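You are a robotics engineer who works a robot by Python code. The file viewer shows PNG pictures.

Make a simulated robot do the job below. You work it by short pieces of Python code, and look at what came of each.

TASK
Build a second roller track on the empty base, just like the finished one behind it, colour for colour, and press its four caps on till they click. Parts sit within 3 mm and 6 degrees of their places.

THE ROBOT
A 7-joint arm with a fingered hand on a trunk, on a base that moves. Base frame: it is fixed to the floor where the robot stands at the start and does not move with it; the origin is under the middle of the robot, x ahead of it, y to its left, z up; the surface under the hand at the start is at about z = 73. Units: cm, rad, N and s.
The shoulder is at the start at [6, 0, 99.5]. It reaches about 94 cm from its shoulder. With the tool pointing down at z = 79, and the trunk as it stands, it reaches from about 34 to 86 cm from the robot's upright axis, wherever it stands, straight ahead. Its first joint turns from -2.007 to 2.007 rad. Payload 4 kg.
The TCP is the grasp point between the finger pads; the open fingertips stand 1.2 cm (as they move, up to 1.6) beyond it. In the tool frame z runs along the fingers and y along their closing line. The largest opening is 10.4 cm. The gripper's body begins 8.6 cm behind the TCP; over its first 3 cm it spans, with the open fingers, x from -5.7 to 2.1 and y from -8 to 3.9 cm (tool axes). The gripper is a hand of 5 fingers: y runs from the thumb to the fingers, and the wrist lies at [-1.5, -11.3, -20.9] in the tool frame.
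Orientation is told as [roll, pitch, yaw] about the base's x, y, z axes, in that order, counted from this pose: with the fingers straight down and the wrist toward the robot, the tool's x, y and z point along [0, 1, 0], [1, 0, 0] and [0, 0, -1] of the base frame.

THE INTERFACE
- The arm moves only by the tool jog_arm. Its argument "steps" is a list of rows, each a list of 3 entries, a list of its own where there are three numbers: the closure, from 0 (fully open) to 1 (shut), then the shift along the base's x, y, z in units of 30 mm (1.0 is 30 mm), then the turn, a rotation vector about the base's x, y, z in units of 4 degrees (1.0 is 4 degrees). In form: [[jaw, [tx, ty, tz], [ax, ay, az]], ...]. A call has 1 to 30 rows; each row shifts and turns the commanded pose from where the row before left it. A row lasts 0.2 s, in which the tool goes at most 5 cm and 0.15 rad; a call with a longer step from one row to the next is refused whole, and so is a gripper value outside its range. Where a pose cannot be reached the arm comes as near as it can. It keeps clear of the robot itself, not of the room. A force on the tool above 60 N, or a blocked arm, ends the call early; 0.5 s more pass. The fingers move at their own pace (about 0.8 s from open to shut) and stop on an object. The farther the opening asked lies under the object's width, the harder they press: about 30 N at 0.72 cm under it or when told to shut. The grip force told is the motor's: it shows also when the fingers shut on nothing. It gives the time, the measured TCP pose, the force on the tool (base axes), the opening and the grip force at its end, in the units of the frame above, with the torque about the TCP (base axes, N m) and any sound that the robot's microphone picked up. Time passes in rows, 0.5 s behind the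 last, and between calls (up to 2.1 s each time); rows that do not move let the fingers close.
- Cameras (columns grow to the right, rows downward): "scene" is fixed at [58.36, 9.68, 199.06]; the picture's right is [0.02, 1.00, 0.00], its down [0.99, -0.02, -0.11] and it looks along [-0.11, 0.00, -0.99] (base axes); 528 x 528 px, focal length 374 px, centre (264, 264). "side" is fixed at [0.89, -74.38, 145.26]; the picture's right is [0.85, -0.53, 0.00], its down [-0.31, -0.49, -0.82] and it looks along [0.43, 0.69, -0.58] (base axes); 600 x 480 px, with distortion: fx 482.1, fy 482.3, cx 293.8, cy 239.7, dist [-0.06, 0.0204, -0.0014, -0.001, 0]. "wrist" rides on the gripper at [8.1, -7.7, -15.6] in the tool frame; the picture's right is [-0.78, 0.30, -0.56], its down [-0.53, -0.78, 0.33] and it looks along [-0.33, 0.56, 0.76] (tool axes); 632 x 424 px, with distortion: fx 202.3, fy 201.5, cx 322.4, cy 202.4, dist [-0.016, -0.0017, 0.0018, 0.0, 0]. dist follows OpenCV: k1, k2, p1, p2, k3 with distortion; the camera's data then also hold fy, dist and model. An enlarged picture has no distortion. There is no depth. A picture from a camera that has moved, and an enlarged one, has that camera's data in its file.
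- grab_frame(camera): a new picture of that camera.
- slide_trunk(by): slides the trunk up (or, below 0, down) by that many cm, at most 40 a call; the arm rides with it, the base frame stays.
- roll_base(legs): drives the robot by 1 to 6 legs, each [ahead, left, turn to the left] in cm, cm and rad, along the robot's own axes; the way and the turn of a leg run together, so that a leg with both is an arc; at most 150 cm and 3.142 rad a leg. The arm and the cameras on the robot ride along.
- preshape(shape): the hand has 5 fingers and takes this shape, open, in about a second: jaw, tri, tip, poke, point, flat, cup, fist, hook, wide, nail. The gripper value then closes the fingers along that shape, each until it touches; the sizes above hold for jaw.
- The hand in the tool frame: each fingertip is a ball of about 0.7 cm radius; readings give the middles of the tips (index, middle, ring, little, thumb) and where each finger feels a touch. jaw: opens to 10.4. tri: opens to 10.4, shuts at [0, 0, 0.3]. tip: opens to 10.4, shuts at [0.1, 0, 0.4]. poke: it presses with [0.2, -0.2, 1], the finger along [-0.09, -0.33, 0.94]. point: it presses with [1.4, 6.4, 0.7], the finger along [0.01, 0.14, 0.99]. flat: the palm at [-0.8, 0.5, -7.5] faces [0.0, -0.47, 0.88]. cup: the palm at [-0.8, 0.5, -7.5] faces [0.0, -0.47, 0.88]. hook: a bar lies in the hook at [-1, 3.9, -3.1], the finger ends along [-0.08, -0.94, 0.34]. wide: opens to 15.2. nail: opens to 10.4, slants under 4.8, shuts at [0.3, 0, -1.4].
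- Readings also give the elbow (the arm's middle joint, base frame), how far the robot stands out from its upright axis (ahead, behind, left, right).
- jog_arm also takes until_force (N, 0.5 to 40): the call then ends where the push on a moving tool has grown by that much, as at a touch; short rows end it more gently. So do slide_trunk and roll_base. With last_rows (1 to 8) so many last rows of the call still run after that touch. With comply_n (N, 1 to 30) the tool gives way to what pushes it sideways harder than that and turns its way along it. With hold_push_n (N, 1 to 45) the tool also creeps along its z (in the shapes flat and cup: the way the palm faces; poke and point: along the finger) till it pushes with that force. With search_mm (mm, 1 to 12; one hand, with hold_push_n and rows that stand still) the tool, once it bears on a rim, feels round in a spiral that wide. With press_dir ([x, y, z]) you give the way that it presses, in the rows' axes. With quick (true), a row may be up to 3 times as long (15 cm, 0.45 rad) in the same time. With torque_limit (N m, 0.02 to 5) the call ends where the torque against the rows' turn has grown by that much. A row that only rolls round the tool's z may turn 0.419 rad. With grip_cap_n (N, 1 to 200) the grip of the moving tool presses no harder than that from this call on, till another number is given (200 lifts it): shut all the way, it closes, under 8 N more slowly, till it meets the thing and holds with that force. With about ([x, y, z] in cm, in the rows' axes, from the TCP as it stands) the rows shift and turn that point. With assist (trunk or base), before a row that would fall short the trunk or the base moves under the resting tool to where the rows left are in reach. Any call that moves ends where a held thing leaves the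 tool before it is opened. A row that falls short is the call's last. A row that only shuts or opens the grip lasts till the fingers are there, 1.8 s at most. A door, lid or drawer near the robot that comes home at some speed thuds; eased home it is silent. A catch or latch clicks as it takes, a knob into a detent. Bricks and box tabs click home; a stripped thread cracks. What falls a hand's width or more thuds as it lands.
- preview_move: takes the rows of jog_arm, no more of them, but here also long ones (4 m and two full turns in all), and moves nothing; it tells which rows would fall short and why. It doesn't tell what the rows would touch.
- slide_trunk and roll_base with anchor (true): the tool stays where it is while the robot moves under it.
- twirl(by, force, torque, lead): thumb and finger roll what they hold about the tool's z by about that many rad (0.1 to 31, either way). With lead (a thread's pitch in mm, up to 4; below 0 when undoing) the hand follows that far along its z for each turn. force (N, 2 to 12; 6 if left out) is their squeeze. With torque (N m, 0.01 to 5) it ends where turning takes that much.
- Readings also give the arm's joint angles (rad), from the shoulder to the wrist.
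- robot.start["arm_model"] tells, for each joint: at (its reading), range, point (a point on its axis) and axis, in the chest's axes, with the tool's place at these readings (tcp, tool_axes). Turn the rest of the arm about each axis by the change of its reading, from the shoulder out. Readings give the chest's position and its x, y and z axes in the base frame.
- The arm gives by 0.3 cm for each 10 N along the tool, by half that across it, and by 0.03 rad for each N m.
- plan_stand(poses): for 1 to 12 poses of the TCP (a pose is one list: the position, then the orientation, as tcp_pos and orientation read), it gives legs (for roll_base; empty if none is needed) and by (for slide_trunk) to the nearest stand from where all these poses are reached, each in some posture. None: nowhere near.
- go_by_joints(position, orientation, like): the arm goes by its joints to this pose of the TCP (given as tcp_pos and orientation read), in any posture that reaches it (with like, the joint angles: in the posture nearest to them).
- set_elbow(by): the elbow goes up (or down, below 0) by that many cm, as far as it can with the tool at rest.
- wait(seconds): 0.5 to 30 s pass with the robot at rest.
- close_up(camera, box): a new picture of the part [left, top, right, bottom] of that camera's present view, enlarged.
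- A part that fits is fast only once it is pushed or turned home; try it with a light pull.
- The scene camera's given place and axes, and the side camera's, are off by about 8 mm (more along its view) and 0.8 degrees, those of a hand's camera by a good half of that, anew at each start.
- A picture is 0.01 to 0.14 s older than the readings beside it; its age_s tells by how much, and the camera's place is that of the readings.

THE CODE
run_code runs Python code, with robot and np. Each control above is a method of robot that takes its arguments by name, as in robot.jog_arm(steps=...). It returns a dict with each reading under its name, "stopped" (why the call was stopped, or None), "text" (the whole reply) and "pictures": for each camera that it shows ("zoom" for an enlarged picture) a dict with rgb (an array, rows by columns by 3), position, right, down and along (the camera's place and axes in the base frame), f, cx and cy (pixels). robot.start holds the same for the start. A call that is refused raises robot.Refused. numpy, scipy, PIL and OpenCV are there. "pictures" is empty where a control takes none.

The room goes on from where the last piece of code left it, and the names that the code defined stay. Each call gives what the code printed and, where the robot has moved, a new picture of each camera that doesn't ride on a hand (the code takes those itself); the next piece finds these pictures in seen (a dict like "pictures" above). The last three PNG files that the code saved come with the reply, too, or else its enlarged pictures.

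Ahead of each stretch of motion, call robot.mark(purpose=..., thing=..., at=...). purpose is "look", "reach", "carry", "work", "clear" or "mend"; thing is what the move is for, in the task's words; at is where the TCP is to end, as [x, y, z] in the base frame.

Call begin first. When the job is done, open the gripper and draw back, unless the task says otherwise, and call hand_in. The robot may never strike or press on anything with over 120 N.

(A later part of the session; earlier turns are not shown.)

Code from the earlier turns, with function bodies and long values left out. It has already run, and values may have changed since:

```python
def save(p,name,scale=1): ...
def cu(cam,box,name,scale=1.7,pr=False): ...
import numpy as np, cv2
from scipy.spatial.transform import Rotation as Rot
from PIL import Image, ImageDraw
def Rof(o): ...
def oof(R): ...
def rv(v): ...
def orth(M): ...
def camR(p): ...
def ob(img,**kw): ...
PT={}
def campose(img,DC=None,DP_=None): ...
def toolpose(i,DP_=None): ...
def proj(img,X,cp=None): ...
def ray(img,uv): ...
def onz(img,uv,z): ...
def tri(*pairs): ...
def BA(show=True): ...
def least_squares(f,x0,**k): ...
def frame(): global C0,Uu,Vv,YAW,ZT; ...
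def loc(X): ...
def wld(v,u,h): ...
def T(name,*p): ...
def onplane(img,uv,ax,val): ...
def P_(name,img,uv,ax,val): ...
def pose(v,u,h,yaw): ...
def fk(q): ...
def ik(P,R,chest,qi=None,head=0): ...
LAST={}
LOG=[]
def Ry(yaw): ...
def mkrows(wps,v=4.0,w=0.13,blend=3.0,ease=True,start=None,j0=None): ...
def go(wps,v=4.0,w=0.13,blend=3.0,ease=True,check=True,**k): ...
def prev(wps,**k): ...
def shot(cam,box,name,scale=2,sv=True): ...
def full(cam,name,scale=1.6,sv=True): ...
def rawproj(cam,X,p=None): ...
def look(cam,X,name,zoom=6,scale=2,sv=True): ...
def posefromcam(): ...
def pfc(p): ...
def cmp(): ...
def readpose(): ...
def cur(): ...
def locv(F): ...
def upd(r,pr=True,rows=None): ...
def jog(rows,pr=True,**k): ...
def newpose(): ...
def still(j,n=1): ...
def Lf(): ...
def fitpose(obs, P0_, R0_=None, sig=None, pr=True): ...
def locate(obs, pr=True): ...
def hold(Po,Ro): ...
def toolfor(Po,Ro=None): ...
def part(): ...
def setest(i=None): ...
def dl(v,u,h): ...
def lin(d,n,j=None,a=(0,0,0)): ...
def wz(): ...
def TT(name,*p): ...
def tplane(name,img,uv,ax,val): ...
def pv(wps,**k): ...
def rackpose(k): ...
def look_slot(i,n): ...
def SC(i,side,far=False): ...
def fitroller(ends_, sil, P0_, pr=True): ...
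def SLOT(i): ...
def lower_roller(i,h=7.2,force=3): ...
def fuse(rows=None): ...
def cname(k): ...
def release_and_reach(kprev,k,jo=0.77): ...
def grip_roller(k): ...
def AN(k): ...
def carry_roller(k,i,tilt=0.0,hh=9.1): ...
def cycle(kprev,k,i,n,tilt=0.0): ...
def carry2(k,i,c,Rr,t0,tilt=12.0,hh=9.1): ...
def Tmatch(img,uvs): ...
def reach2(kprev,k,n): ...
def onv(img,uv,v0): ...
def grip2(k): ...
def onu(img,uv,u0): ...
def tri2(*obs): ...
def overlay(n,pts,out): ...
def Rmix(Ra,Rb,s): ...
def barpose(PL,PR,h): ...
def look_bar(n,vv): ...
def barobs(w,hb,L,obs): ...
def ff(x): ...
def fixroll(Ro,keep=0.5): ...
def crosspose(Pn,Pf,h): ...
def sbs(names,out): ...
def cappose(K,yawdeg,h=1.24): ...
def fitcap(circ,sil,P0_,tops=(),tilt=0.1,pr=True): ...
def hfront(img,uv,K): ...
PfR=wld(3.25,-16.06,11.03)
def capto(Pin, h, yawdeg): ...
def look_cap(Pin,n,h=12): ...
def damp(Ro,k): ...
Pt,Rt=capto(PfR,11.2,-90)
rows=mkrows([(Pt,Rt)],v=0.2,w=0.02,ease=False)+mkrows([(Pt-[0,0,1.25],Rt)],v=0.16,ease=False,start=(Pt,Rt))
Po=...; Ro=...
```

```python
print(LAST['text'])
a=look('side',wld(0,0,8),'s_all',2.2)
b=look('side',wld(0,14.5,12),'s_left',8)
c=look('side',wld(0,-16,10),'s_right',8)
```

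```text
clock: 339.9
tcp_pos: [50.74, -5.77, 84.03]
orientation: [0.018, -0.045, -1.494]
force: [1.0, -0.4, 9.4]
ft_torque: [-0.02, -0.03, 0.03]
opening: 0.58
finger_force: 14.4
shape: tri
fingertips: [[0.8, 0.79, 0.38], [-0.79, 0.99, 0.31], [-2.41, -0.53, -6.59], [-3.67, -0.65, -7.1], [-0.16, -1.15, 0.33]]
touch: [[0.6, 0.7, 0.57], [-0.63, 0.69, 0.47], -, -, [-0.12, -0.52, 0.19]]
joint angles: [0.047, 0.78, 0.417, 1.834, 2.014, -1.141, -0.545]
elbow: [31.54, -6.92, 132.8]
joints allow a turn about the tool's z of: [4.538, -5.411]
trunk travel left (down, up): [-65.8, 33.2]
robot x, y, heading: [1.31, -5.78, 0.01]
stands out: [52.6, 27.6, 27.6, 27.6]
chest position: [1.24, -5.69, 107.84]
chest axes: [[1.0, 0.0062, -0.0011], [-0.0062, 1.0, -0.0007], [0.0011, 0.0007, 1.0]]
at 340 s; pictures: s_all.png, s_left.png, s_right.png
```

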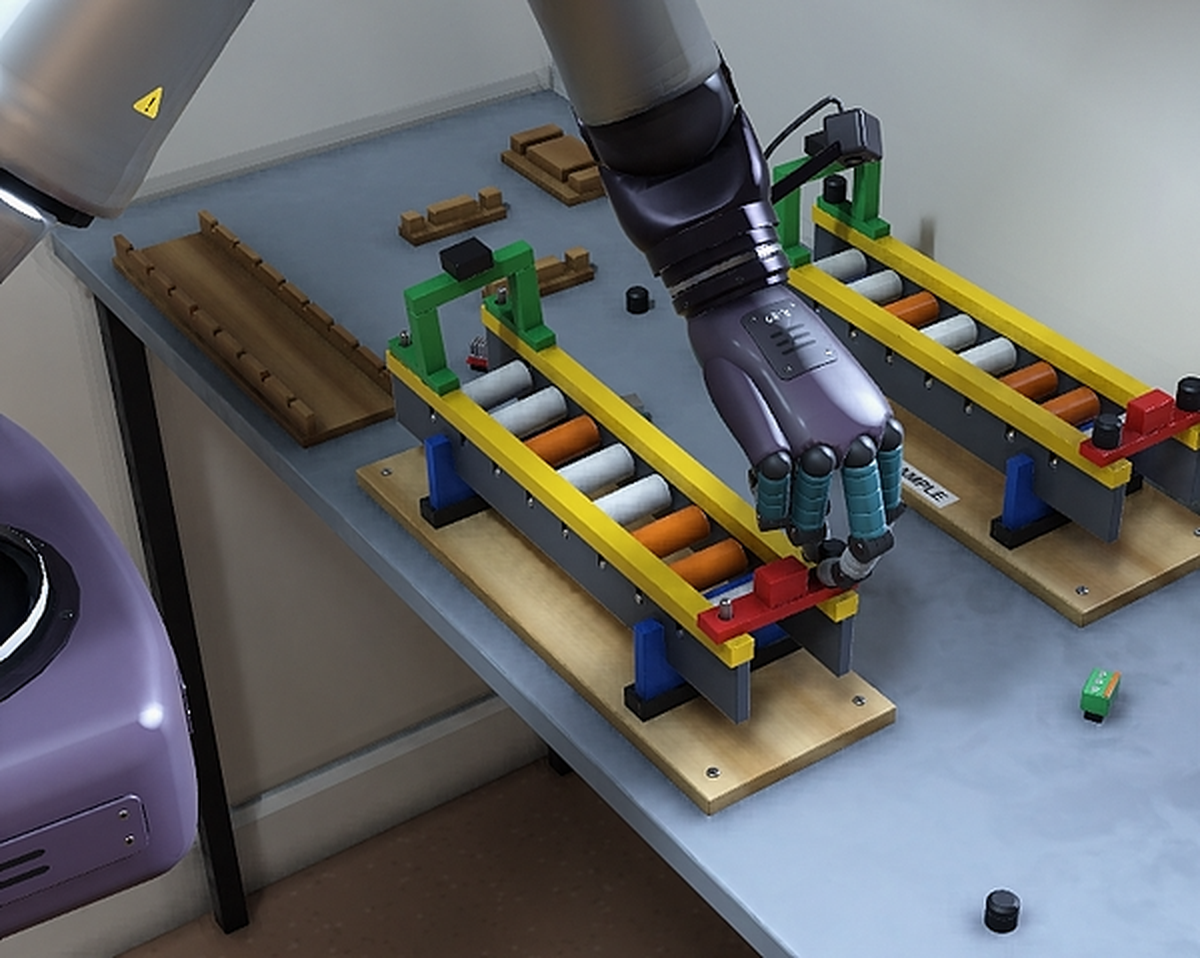

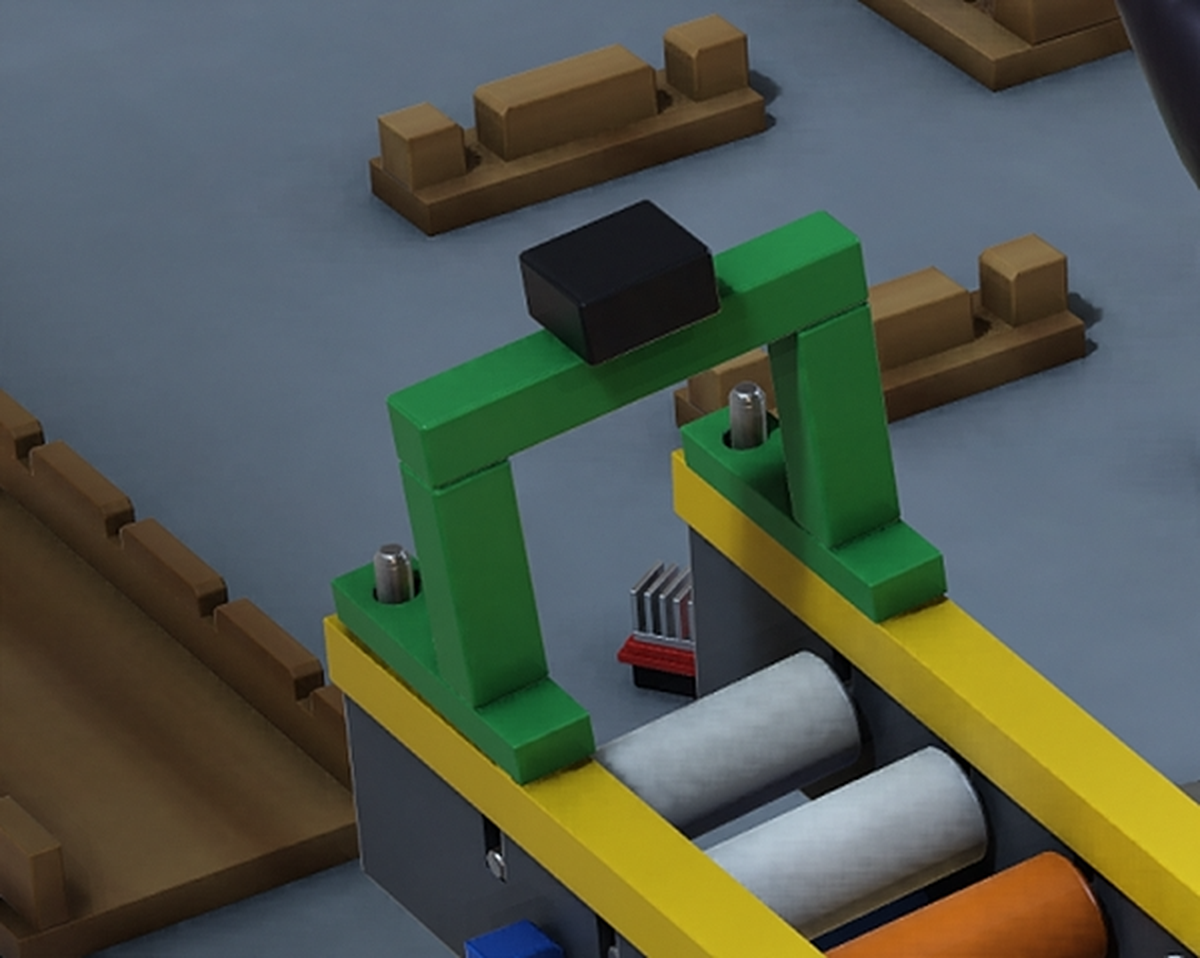

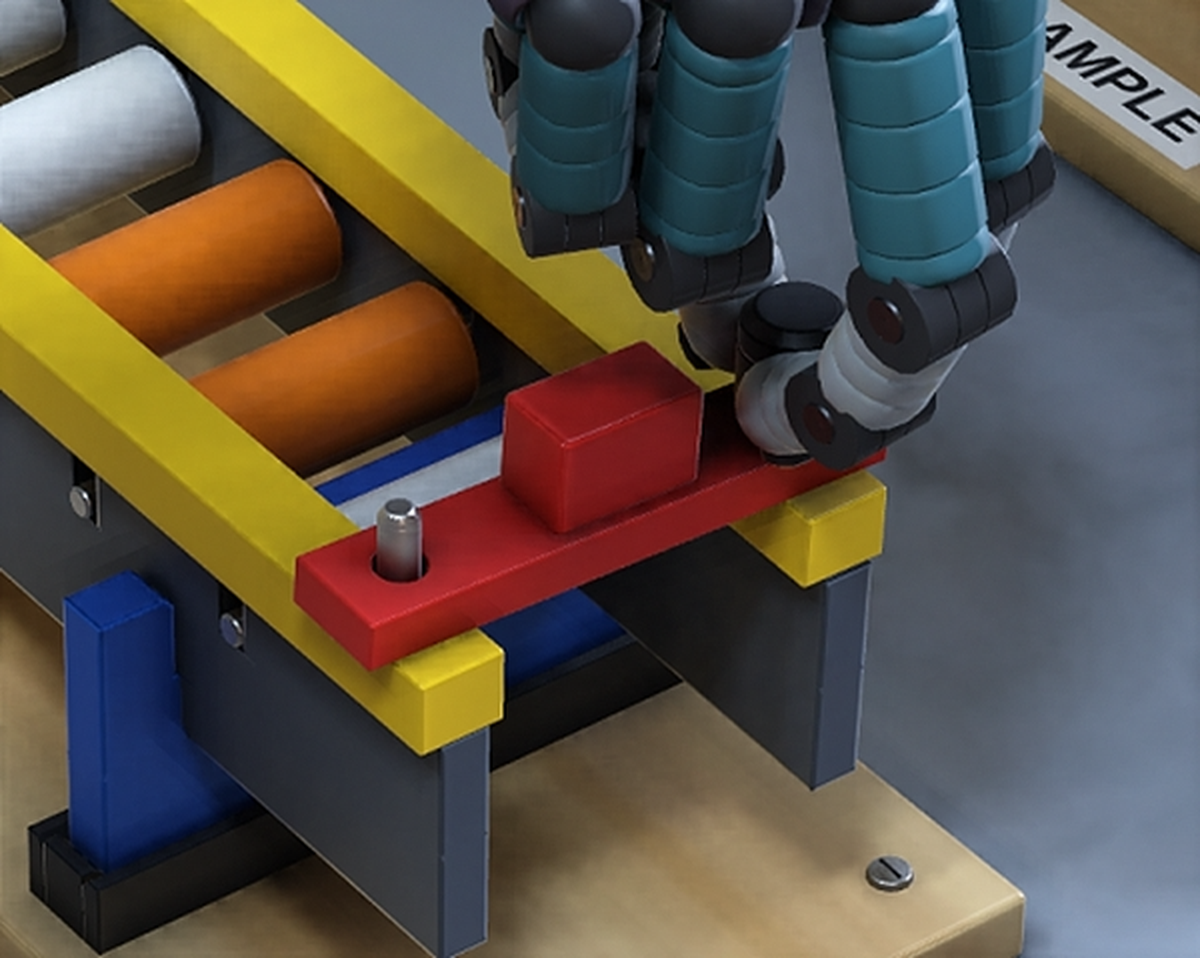

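```python
import os,glob
print(os.getcwd())
fs=sorted(glob.glob('*.png'),key=os.path.getmtime)
print(len(fs)); print(fs)
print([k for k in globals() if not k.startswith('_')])
print(PT.keys())
for l in LOG[-10:]: print(l['clock'],loc(np.array(l['tcp_pos'])).round(2),locv(l['force']).round(1),l['opening'],l['finger_force'],l.get('fingertips'),l.get('touch'))
```

```text
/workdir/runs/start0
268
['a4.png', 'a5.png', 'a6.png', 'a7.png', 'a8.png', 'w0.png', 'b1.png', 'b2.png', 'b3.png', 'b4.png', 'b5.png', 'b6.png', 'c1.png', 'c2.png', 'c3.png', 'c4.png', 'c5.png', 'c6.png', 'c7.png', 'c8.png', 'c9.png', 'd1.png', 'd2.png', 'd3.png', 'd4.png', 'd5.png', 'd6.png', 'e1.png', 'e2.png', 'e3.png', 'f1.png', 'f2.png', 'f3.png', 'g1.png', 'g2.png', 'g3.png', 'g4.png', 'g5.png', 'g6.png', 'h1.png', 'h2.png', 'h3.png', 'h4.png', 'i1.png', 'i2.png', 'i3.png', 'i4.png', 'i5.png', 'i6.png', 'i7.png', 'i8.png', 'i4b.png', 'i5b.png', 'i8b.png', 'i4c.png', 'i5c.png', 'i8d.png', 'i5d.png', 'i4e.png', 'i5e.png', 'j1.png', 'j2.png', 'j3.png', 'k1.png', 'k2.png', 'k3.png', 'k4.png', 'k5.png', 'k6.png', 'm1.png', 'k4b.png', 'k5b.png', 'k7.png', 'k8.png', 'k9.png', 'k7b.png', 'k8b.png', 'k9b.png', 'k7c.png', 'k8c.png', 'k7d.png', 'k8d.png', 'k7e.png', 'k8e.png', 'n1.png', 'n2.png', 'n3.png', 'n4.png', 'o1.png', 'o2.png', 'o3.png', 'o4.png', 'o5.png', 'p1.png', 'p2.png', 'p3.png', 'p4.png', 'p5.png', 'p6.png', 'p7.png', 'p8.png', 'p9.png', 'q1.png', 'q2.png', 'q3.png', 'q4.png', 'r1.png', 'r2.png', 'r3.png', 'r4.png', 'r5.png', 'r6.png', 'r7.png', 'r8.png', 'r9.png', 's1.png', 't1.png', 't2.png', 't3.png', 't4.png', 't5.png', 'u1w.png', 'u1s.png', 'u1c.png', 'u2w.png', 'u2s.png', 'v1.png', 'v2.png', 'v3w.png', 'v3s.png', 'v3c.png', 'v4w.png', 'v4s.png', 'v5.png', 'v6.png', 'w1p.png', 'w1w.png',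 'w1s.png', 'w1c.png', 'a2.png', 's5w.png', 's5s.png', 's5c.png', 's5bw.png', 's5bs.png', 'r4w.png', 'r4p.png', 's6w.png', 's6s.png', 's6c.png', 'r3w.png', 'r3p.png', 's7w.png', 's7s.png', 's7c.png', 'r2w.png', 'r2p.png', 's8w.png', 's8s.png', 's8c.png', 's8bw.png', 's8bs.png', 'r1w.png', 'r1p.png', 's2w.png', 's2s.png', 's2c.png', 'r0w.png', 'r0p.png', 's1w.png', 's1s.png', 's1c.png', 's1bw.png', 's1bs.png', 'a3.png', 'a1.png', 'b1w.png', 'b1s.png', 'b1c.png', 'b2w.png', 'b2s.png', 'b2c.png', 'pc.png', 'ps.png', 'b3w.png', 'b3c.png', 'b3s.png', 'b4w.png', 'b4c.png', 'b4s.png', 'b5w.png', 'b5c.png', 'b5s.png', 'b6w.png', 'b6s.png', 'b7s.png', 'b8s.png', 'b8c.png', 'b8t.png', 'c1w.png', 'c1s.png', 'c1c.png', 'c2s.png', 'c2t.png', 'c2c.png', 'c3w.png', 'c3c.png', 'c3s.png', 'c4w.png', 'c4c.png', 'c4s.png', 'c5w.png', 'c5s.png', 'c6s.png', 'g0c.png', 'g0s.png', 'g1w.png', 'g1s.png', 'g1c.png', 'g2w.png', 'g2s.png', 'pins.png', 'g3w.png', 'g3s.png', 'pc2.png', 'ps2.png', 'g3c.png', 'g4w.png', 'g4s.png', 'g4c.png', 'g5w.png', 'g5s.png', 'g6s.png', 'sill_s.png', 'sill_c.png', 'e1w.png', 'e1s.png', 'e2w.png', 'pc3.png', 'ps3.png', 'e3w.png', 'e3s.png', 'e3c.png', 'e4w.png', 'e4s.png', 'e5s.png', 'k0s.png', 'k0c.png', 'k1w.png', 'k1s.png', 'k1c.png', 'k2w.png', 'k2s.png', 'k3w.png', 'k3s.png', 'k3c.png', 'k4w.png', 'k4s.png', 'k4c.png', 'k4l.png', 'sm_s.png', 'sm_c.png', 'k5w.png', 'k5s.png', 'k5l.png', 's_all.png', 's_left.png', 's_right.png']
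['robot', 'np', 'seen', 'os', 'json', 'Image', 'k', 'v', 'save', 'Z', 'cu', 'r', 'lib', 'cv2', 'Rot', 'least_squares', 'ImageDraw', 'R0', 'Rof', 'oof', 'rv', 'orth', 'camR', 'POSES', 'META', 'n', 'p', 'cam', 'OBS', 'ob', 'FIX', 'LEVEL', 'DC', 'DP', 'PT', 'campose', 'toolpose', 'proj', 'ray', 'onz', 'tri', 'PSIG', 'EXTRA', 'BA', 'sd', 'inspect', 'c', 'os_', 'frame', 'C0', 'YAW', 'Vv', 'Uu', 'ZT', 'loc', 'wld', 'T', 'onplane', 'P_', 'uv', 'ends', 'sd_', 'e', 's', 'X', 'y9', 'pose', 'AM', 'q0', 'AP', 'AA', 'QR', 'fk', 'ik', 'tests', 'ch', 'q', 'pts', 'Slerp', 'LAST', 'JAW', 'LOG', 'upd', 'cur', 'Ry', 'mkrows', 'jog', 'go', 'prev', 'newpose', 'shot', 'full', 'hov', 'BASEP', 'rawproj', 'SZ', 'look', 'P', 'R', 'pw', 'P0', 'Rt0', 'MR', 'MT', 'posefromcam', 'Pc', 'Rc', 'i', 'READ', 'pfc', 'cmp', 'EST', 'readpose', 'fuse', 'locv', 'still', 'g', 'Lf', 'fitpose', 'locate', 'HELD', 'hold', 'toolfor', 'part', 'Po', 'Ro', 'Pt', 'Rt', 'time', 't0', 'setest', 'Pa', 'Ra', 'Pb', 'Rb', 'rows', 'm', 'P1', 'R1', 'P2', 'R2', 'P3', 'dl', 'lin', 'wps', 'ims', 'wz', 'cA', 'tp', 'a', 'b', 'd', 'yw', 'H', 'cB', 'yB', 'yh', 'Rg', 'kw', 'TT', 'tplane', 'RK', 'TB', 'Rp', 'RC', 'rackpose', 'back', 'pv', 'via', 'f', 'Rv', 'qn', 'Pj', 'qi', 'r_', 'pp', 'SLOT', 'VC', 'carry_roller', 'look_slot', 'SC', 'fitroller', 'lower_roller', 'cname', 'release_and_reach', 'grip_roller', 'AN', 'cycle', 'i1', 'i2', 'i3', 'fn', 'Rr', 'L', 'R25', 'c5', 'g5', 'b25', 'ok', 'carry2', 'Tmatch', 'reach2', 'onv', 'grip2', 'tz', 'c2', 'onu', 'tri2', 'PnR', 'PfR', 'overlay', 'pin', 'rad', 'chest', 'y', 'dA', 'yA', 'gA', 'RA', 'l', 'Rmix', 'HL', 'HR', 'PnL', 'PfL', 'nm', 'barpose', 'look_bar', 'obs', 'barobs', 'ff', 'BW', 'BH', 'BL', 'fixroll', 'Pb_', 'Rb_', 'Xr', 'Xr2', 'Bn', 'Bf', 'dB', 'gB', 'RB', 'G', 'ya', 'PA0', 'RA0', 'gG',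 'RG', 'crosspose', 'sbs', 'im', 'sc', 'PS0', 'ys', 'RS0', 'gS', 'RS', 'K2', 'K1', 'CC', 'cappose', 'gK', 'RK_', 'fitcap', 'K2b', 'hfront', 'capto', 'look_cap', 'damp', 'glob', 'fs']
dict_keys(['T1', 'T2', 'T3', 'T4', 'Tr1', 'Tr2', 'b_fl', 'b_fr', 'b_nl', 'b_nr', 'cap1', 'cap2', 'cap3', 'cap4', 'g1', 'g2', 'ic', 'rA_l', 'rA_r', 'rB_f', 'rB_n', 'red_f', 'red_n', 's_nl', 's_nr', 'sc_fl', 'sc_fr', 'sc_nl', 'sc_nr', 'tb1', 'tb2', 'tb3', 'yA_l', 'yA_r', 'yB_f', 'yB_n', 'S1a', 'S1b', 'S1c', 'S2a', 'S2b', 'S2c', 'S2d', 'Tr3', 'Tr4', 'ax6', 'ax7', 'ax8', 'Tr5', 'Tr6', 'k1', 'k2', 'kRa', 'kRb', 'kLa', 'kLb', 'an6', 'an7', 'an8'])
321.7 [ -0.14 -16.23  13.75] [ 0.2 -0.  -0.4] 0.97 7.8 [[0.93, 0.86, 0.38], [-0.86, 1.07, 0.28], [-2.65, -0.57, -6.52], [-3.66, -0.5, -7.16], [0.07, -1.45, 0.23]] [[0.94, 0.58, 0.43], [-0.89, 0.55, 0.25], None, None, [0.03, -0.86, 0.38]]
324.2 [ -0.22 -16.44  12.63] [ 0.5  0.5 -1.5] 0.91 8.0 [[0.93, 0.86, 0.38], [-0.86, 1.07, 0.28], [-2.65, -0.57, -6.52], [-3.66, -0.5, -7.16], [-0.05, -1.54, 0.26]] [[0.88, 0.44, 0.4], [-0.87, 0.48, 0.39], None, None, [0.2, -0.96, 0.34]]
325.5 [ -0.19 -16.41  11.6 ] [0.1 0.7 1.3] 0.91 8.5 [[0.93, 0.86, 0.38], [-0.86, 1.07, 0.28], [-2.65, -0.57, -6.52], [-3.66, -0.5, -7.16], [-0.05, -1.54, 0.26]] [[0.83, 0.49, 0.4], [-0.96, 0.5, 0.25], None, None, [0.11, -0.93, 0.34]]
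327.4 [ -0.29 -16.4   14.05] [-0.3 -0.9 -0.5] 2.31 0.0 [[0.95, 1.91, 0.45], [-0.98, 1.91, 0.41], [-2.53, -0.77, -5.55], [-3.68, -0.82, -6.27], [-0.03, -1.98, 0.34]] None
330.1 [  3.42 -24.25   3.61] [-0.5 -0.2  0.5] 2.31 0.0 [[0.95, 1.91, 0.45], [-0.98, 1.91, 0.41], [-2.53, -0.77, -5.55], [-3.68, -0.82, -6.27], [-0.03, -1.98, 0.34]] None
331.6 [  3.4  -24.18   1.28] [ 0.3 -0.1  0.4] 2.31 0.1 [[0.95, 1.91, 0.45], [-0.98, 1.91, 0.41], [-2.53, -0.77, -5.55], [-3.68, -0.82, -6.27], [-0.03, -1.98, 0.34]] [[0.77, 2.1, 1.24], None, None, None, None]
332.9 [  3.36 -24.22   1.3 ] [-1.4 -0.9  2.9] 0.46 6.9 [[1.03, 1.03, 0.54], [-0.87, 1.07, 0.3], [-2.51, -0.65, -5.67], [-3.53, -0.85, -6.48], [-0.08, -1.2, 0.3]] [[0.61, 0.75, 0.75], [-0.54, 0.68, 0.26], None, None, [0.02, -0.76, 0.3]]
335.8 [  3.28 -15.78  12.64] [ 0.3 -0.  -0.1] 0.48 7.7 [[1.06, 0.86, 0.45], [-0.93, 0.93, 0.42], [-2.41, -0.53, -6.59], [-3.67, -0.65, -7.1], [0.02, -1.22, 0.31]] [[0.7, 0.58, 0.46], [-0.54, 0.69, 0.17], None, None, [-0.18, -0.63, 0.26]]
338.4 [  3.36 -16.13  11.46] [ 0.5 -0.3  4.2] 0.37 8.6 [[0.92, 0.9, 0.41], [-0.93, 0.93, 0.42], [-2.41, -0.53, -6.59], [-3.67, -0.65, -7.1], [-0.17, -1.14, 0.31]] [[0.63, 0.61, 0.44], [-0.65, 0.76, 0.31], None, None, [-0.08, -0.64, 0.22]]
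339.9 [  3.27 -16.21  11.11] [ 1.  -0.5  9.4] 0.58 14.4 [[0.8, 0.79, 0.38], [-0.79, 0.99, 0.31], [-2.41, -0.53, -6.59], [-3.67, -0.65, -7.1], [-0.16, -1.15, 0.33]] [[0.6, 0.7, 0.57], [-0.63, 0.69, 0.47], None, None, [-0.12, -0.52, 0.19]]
at 340 s; pictures: none, as the robot has not moved
```

```python
names=fs[:110]
W=220;H_=176
sheet=Image.new('RGB',(W*10,H_*11),'white'); d=ImageDraw.Draw(sheet)
for i,n in enumerate(names):
    im=Image.open(n).convert('RGB'); im.thumbnail((W,H_)); sheet.paste(im,((i%10)*W,(i//10)*H_)); d.text(((i%10)*W+3,(i//10)*H_+3),n,fill='red')
sheet.crop((0,0,W*10,H_*6)).save('sheet1.png'); sheet.crop((0,H_*6,W*10,H_*11)).save('sheet2.png')
```

```text
at 340 s; pictures: none, as the robot has not moved
```

View /workdir/runs/start0/sheet1.png

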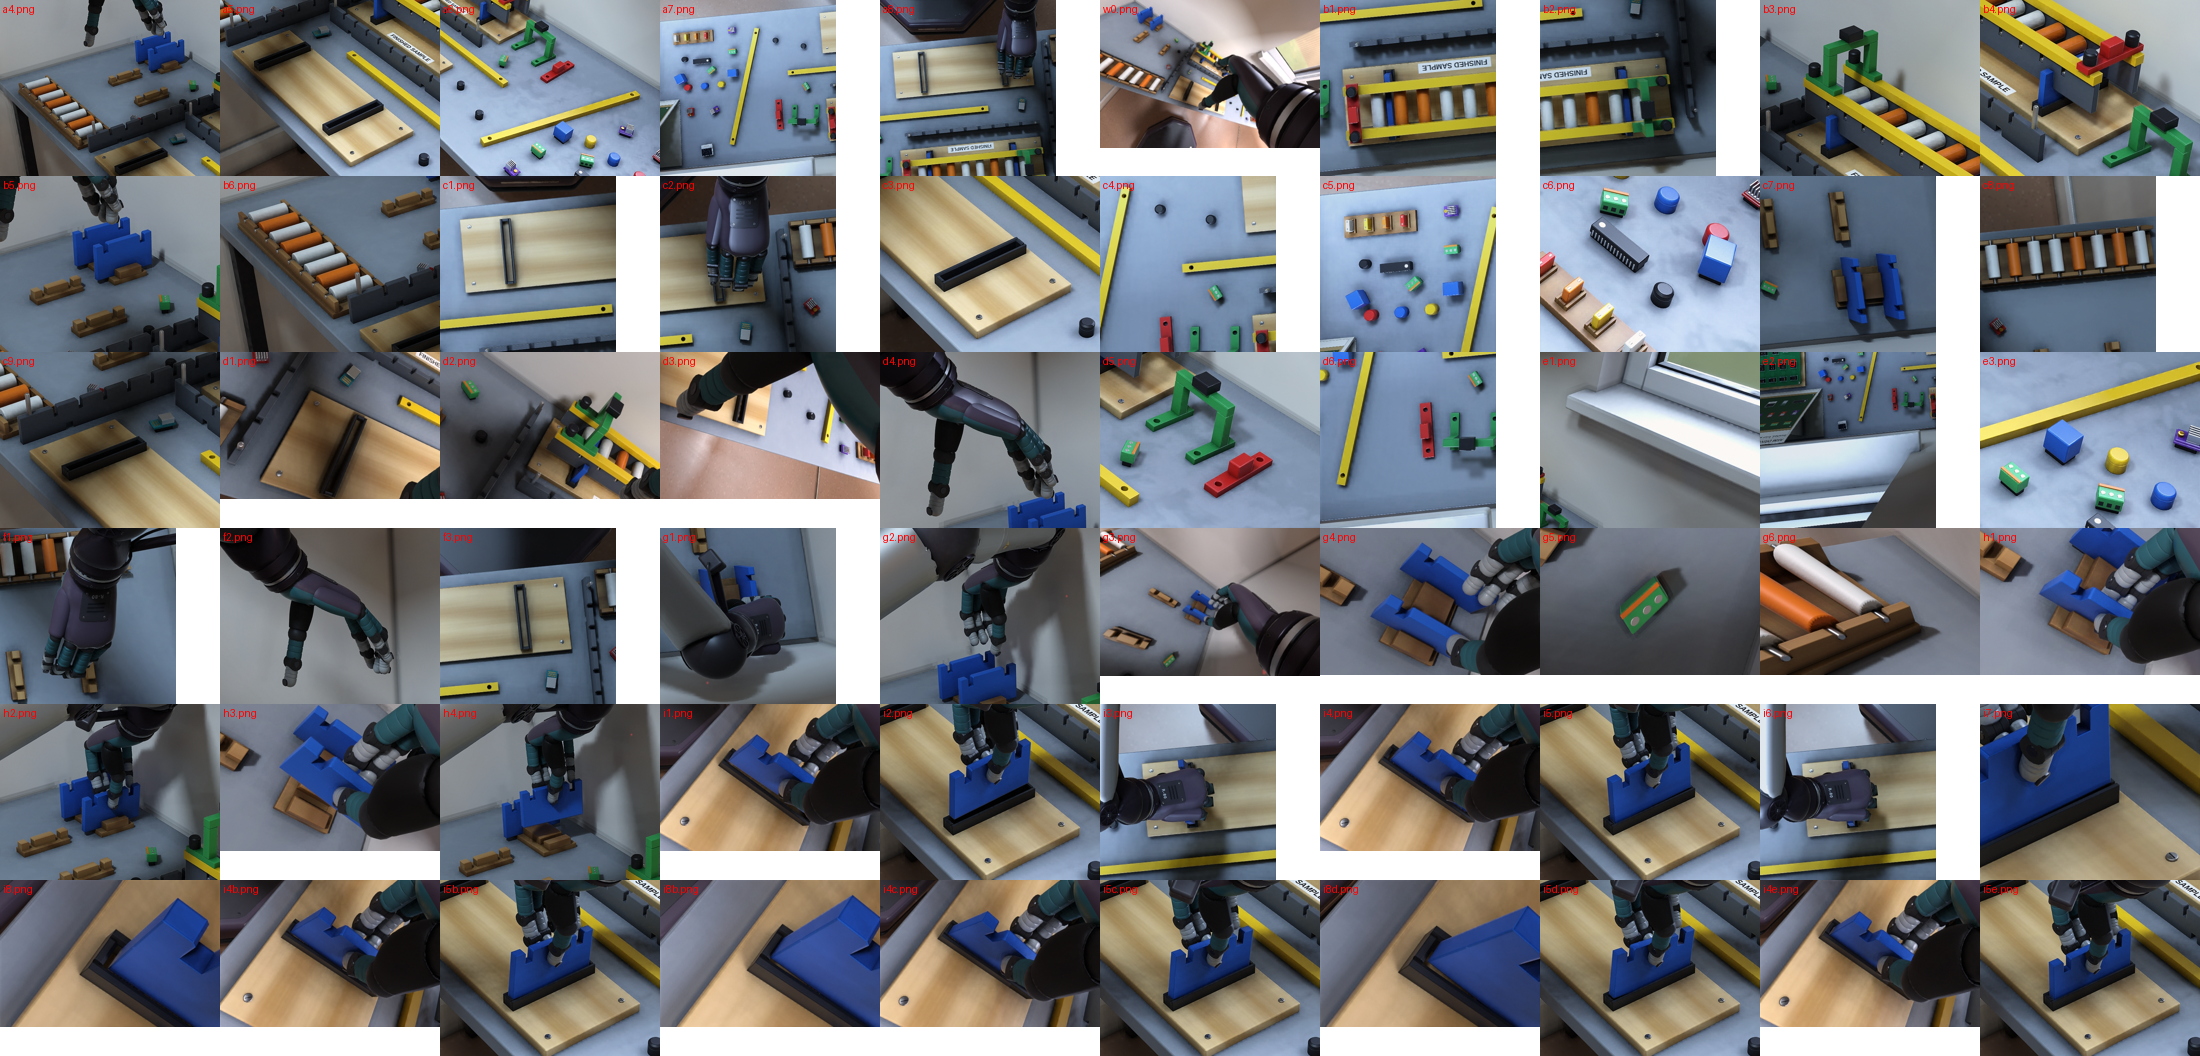

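View /workdir/runs/start0/sheet2.png

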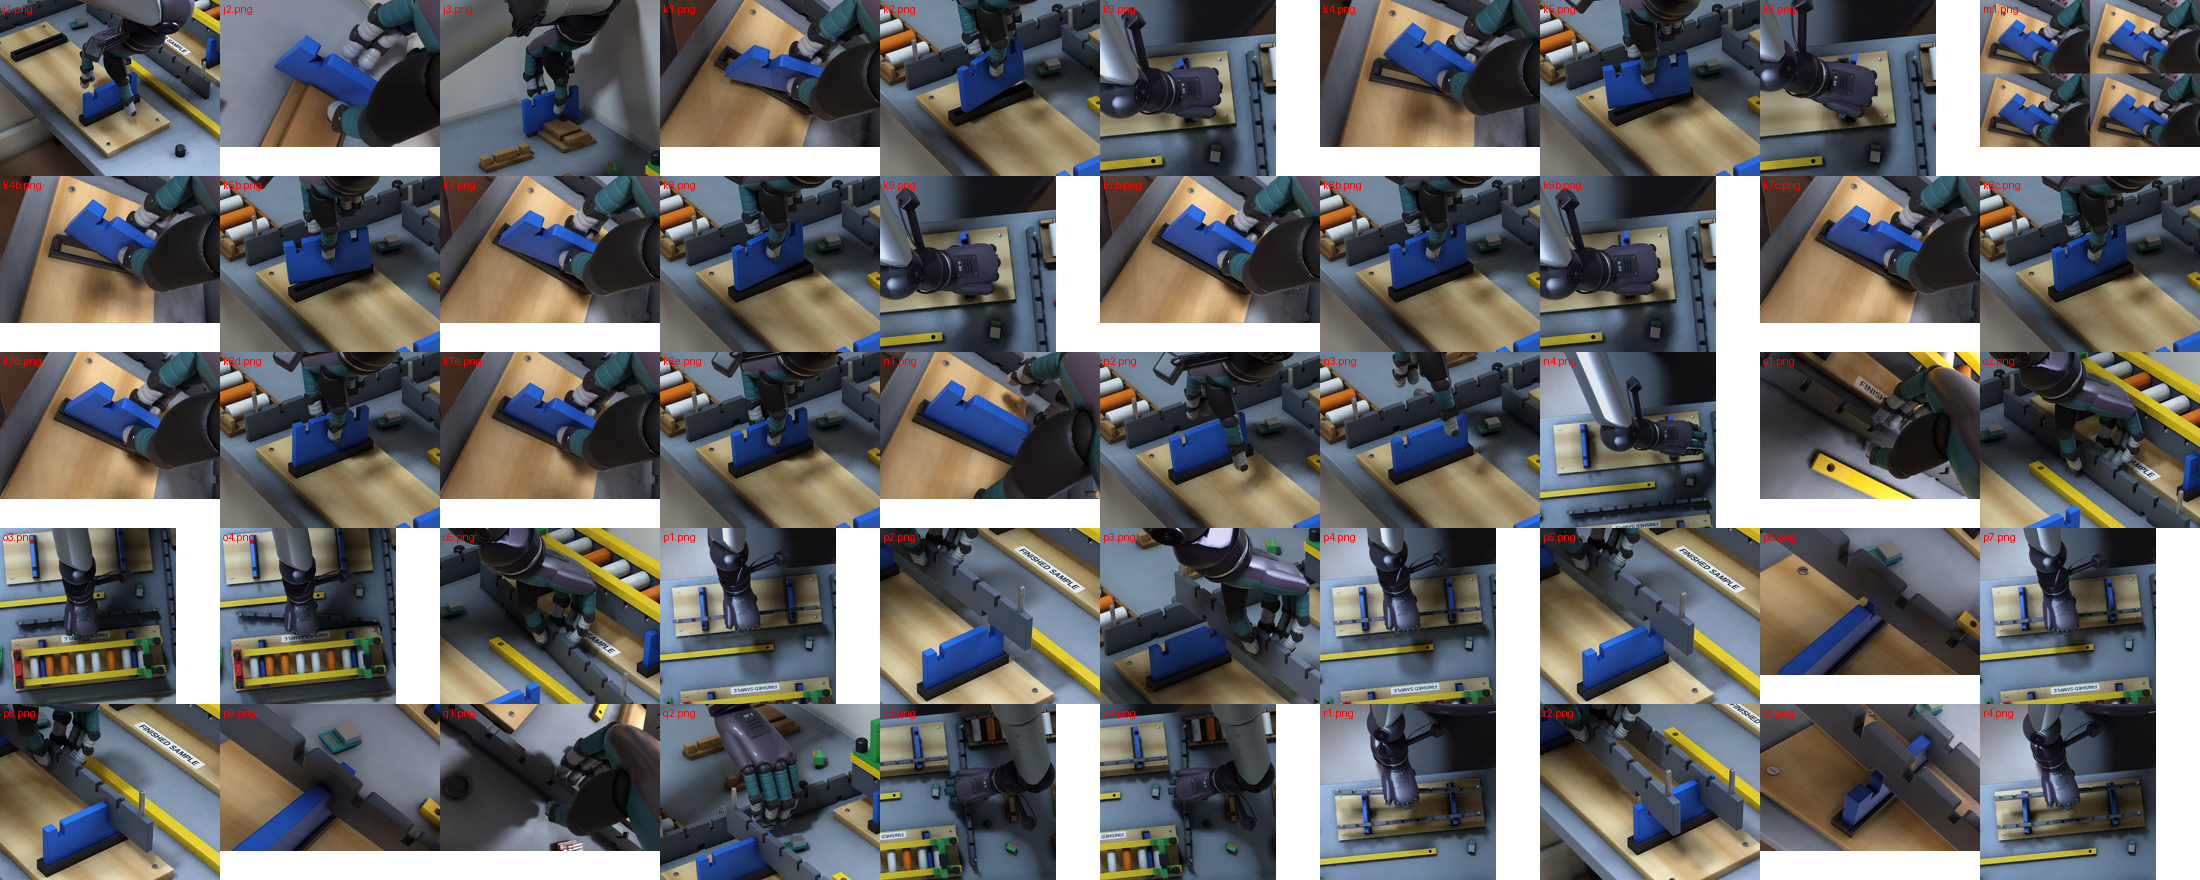

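View /workdir/runs/start0/p5.png

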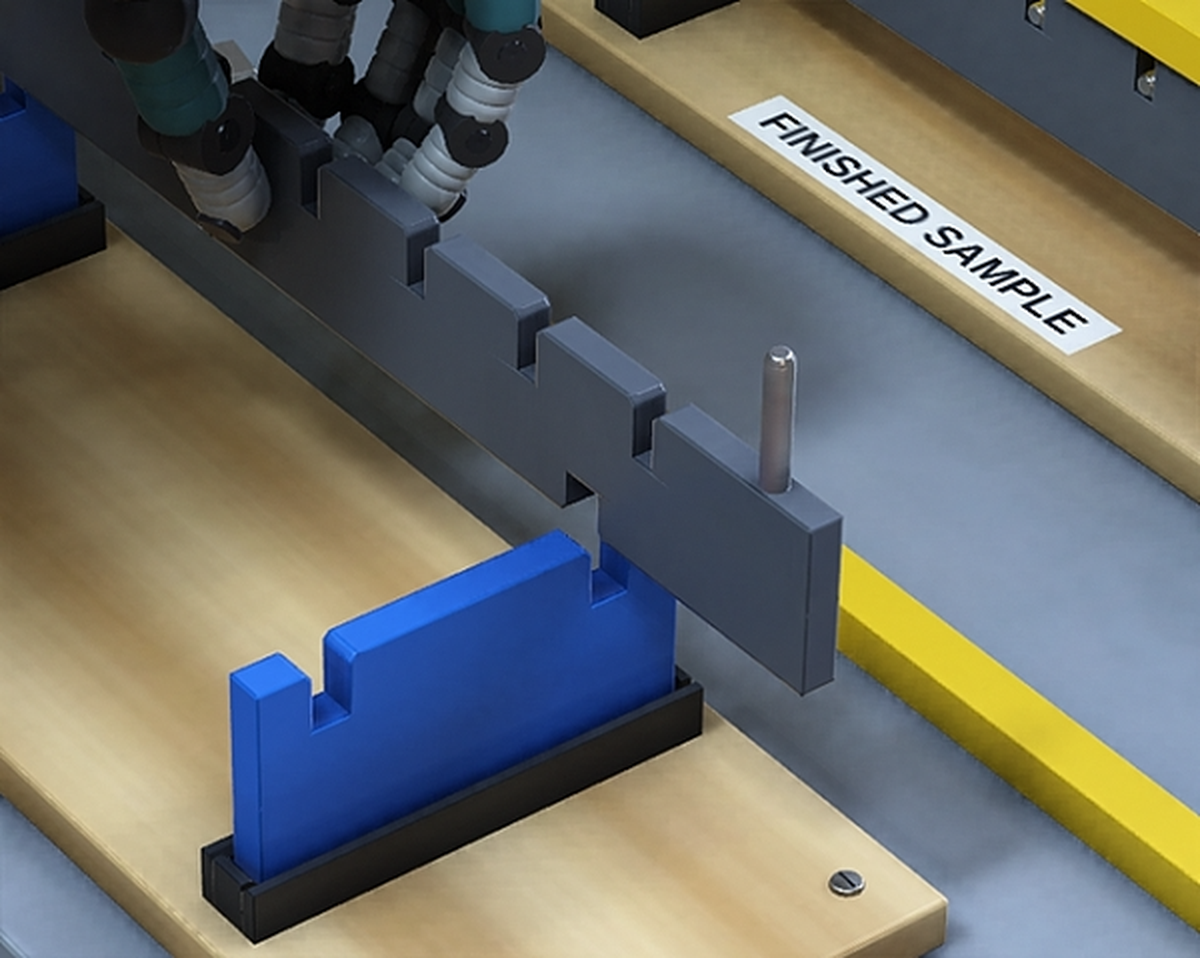

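View /workdir/runs/start0/k5w.png

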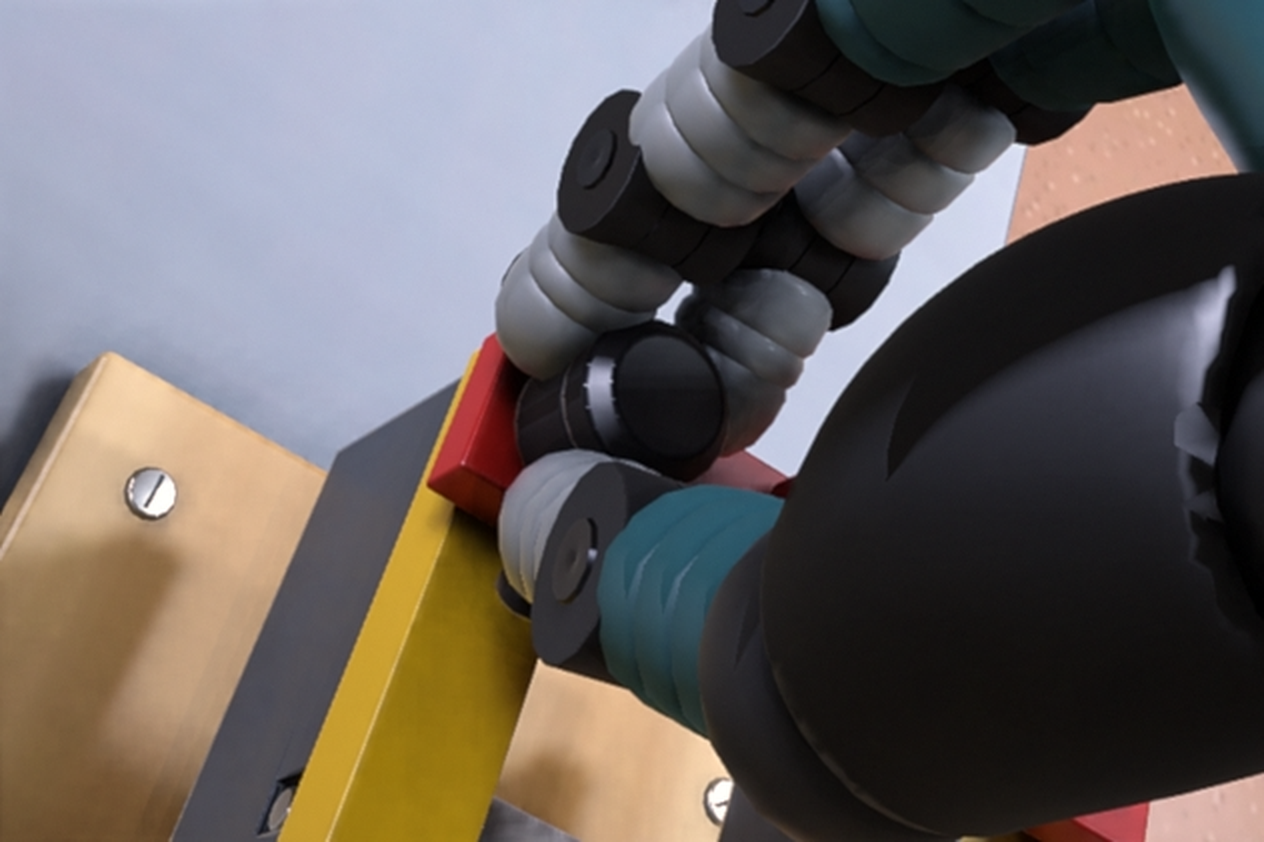

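View /workdir/runs/start0/k4w.png

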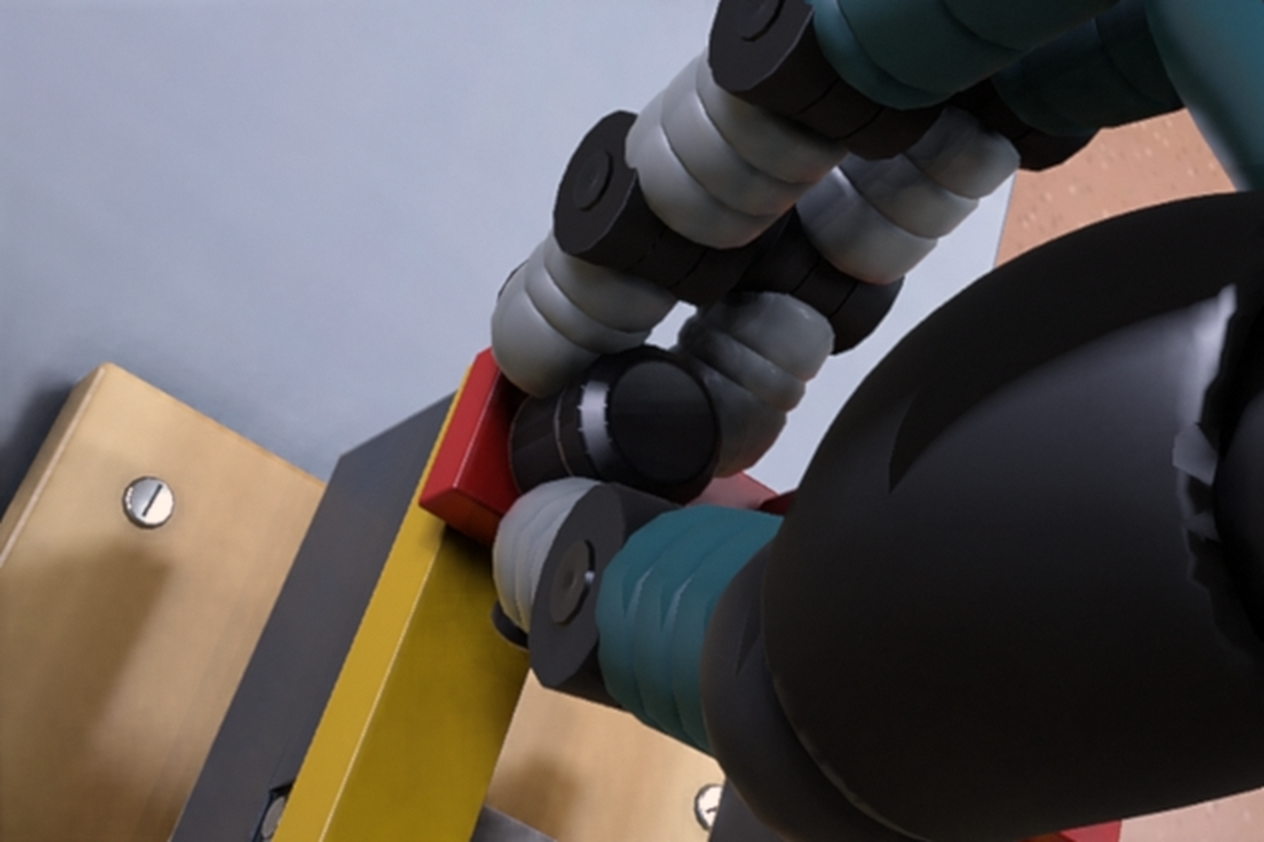

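View /workdir/runs/start0/k4s.png

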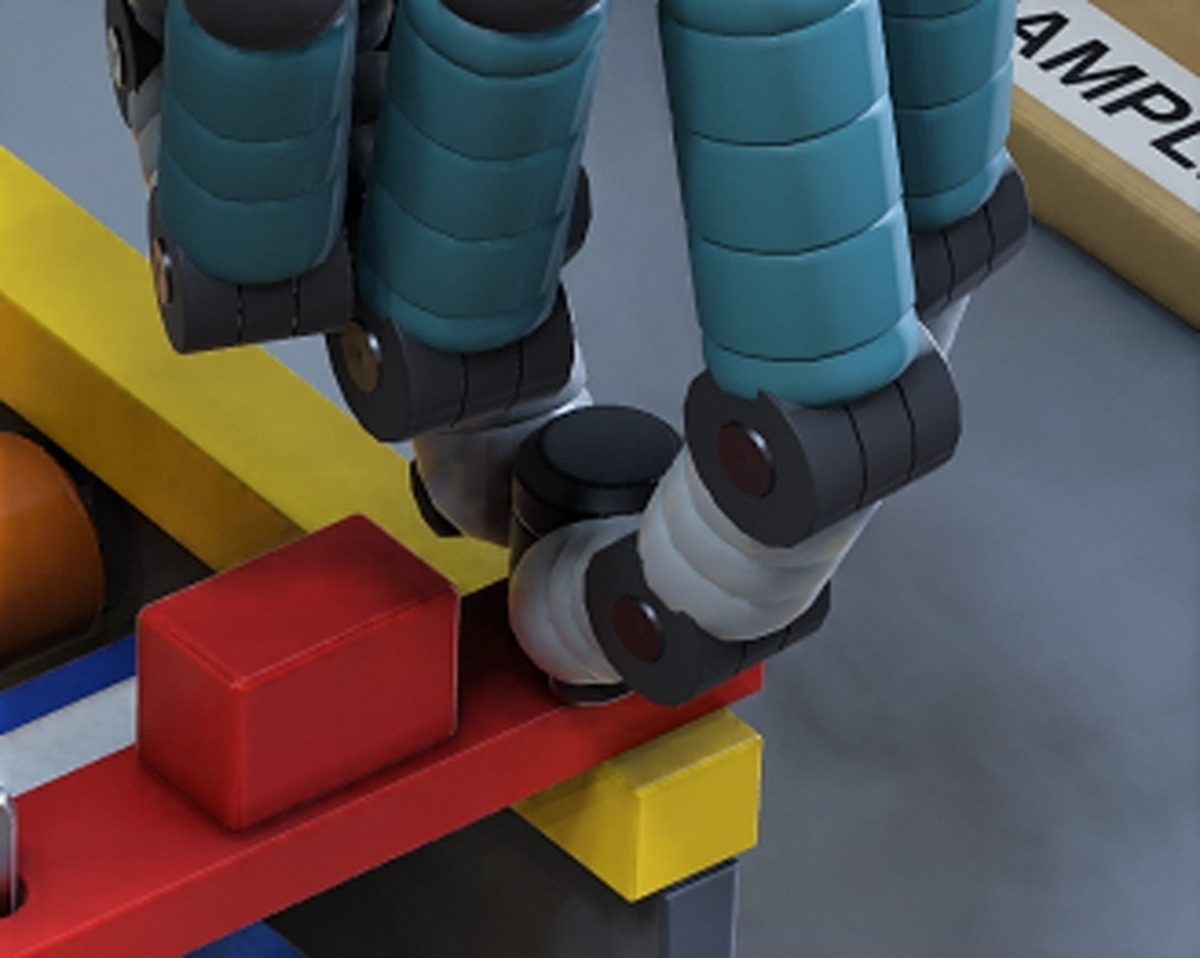

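View /workdir/runs/start0/sm_s.png

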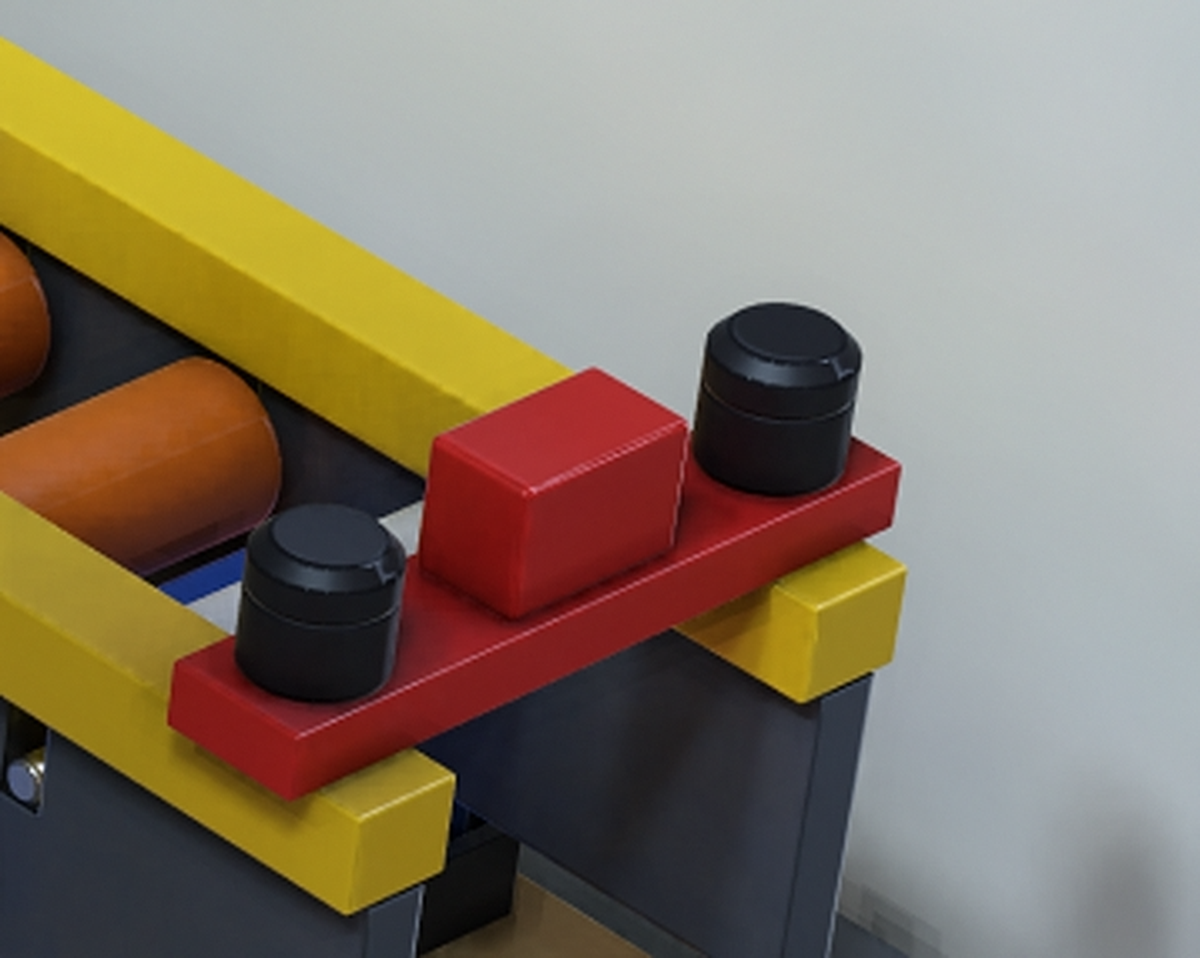

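```python
P,R=cur()
look('wrist',wld(3.6,-16.05,10.2),'k6w',12)
look('side',wld(3.3,-16.05,10.5),'k6s',16)
im=np.array(Image.open('k6w.png').convert('RGB')).astype(float)/255
Image.fromarray((im**0.55*255).astype(np.uint8)).save('k6w_g.png')
im=np.array(Image.open('k6s.png').convert('RGB')).astype(float)/255
Image.fromarray((im**0.55*255).astype(np.uint8)).save('k6s_g.png')
for l in LOG:
    if 60<l['clock']<120: print(l['clock'],loc(np.array(l['tcp_pos'])).round(1),locv(l['force']).round(1),l['opening'],l['finger_force'])
```

```text
64.0 [ 0.1 11.  10.1] [-0.9 -0.9  0.5] 9.61 0.1
72.9 [16.3  0.9  2.4] [ 0.1 -0.9 -0.3] 2.58 0.0
74.7 [16.2  0.9  2.3] [ 0.4 -1.   0.8] 0.33 8.1
77.8 [ 3.2  0.1 10.1] [ 0.7 -0.3 -1. ] 0.21 7.8
79.0 [3.5 0.1 9.5] [ 0.2  0.1 -1.6] 0.21 7.7
81.8 [3.5 0.1 6.8] [-1.   0.4  1.7] 0.25 8.0
83.8 [ 3.6  0.1 11.2] [-0.1  0.8  0.6] 2.54 0.0
90.3 [12.3 21.7  2.5] [-0.3 -0.4 -0.3] 2.54 0.0
92.1 [12.3 21.7  2.5] [-0.1  0.1 -0.4] 0.42 8.6
98.8 [-3.4 -0.1  9.9] [ 0.7 -0.7 -1.9] 0.3 7.6
100.6 [-3.3  0.   9.5] [ 0.5  0.8 -0.5] 0.3 8.3
101.4 [-3.2  0.   9.4] [ 0.5  0.8 -1. ] 0.3 7.9
103.8 [-3.2  0.1  6.7] [-1.7  0.1  2. ] 0.34 8.3
105.1 [-3.2  0.   6.7] [-0.3  0.4  0.3] 2.57 0.1
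107.0 [-3.1 -0.  17.6] [ 0.1 -0.2  0.9] 2.61 0.2
108.4 [-11.2   0.6  17.6] [-0.3  0.1  0.3] 2.61 0.2
109.3 [-11.2   0.6  17.6] [-0.4  0.1  0.5] 9.65 0.1
at 340 s; pictures: k6s.png, k6w_g.png, k6s_g.png
```

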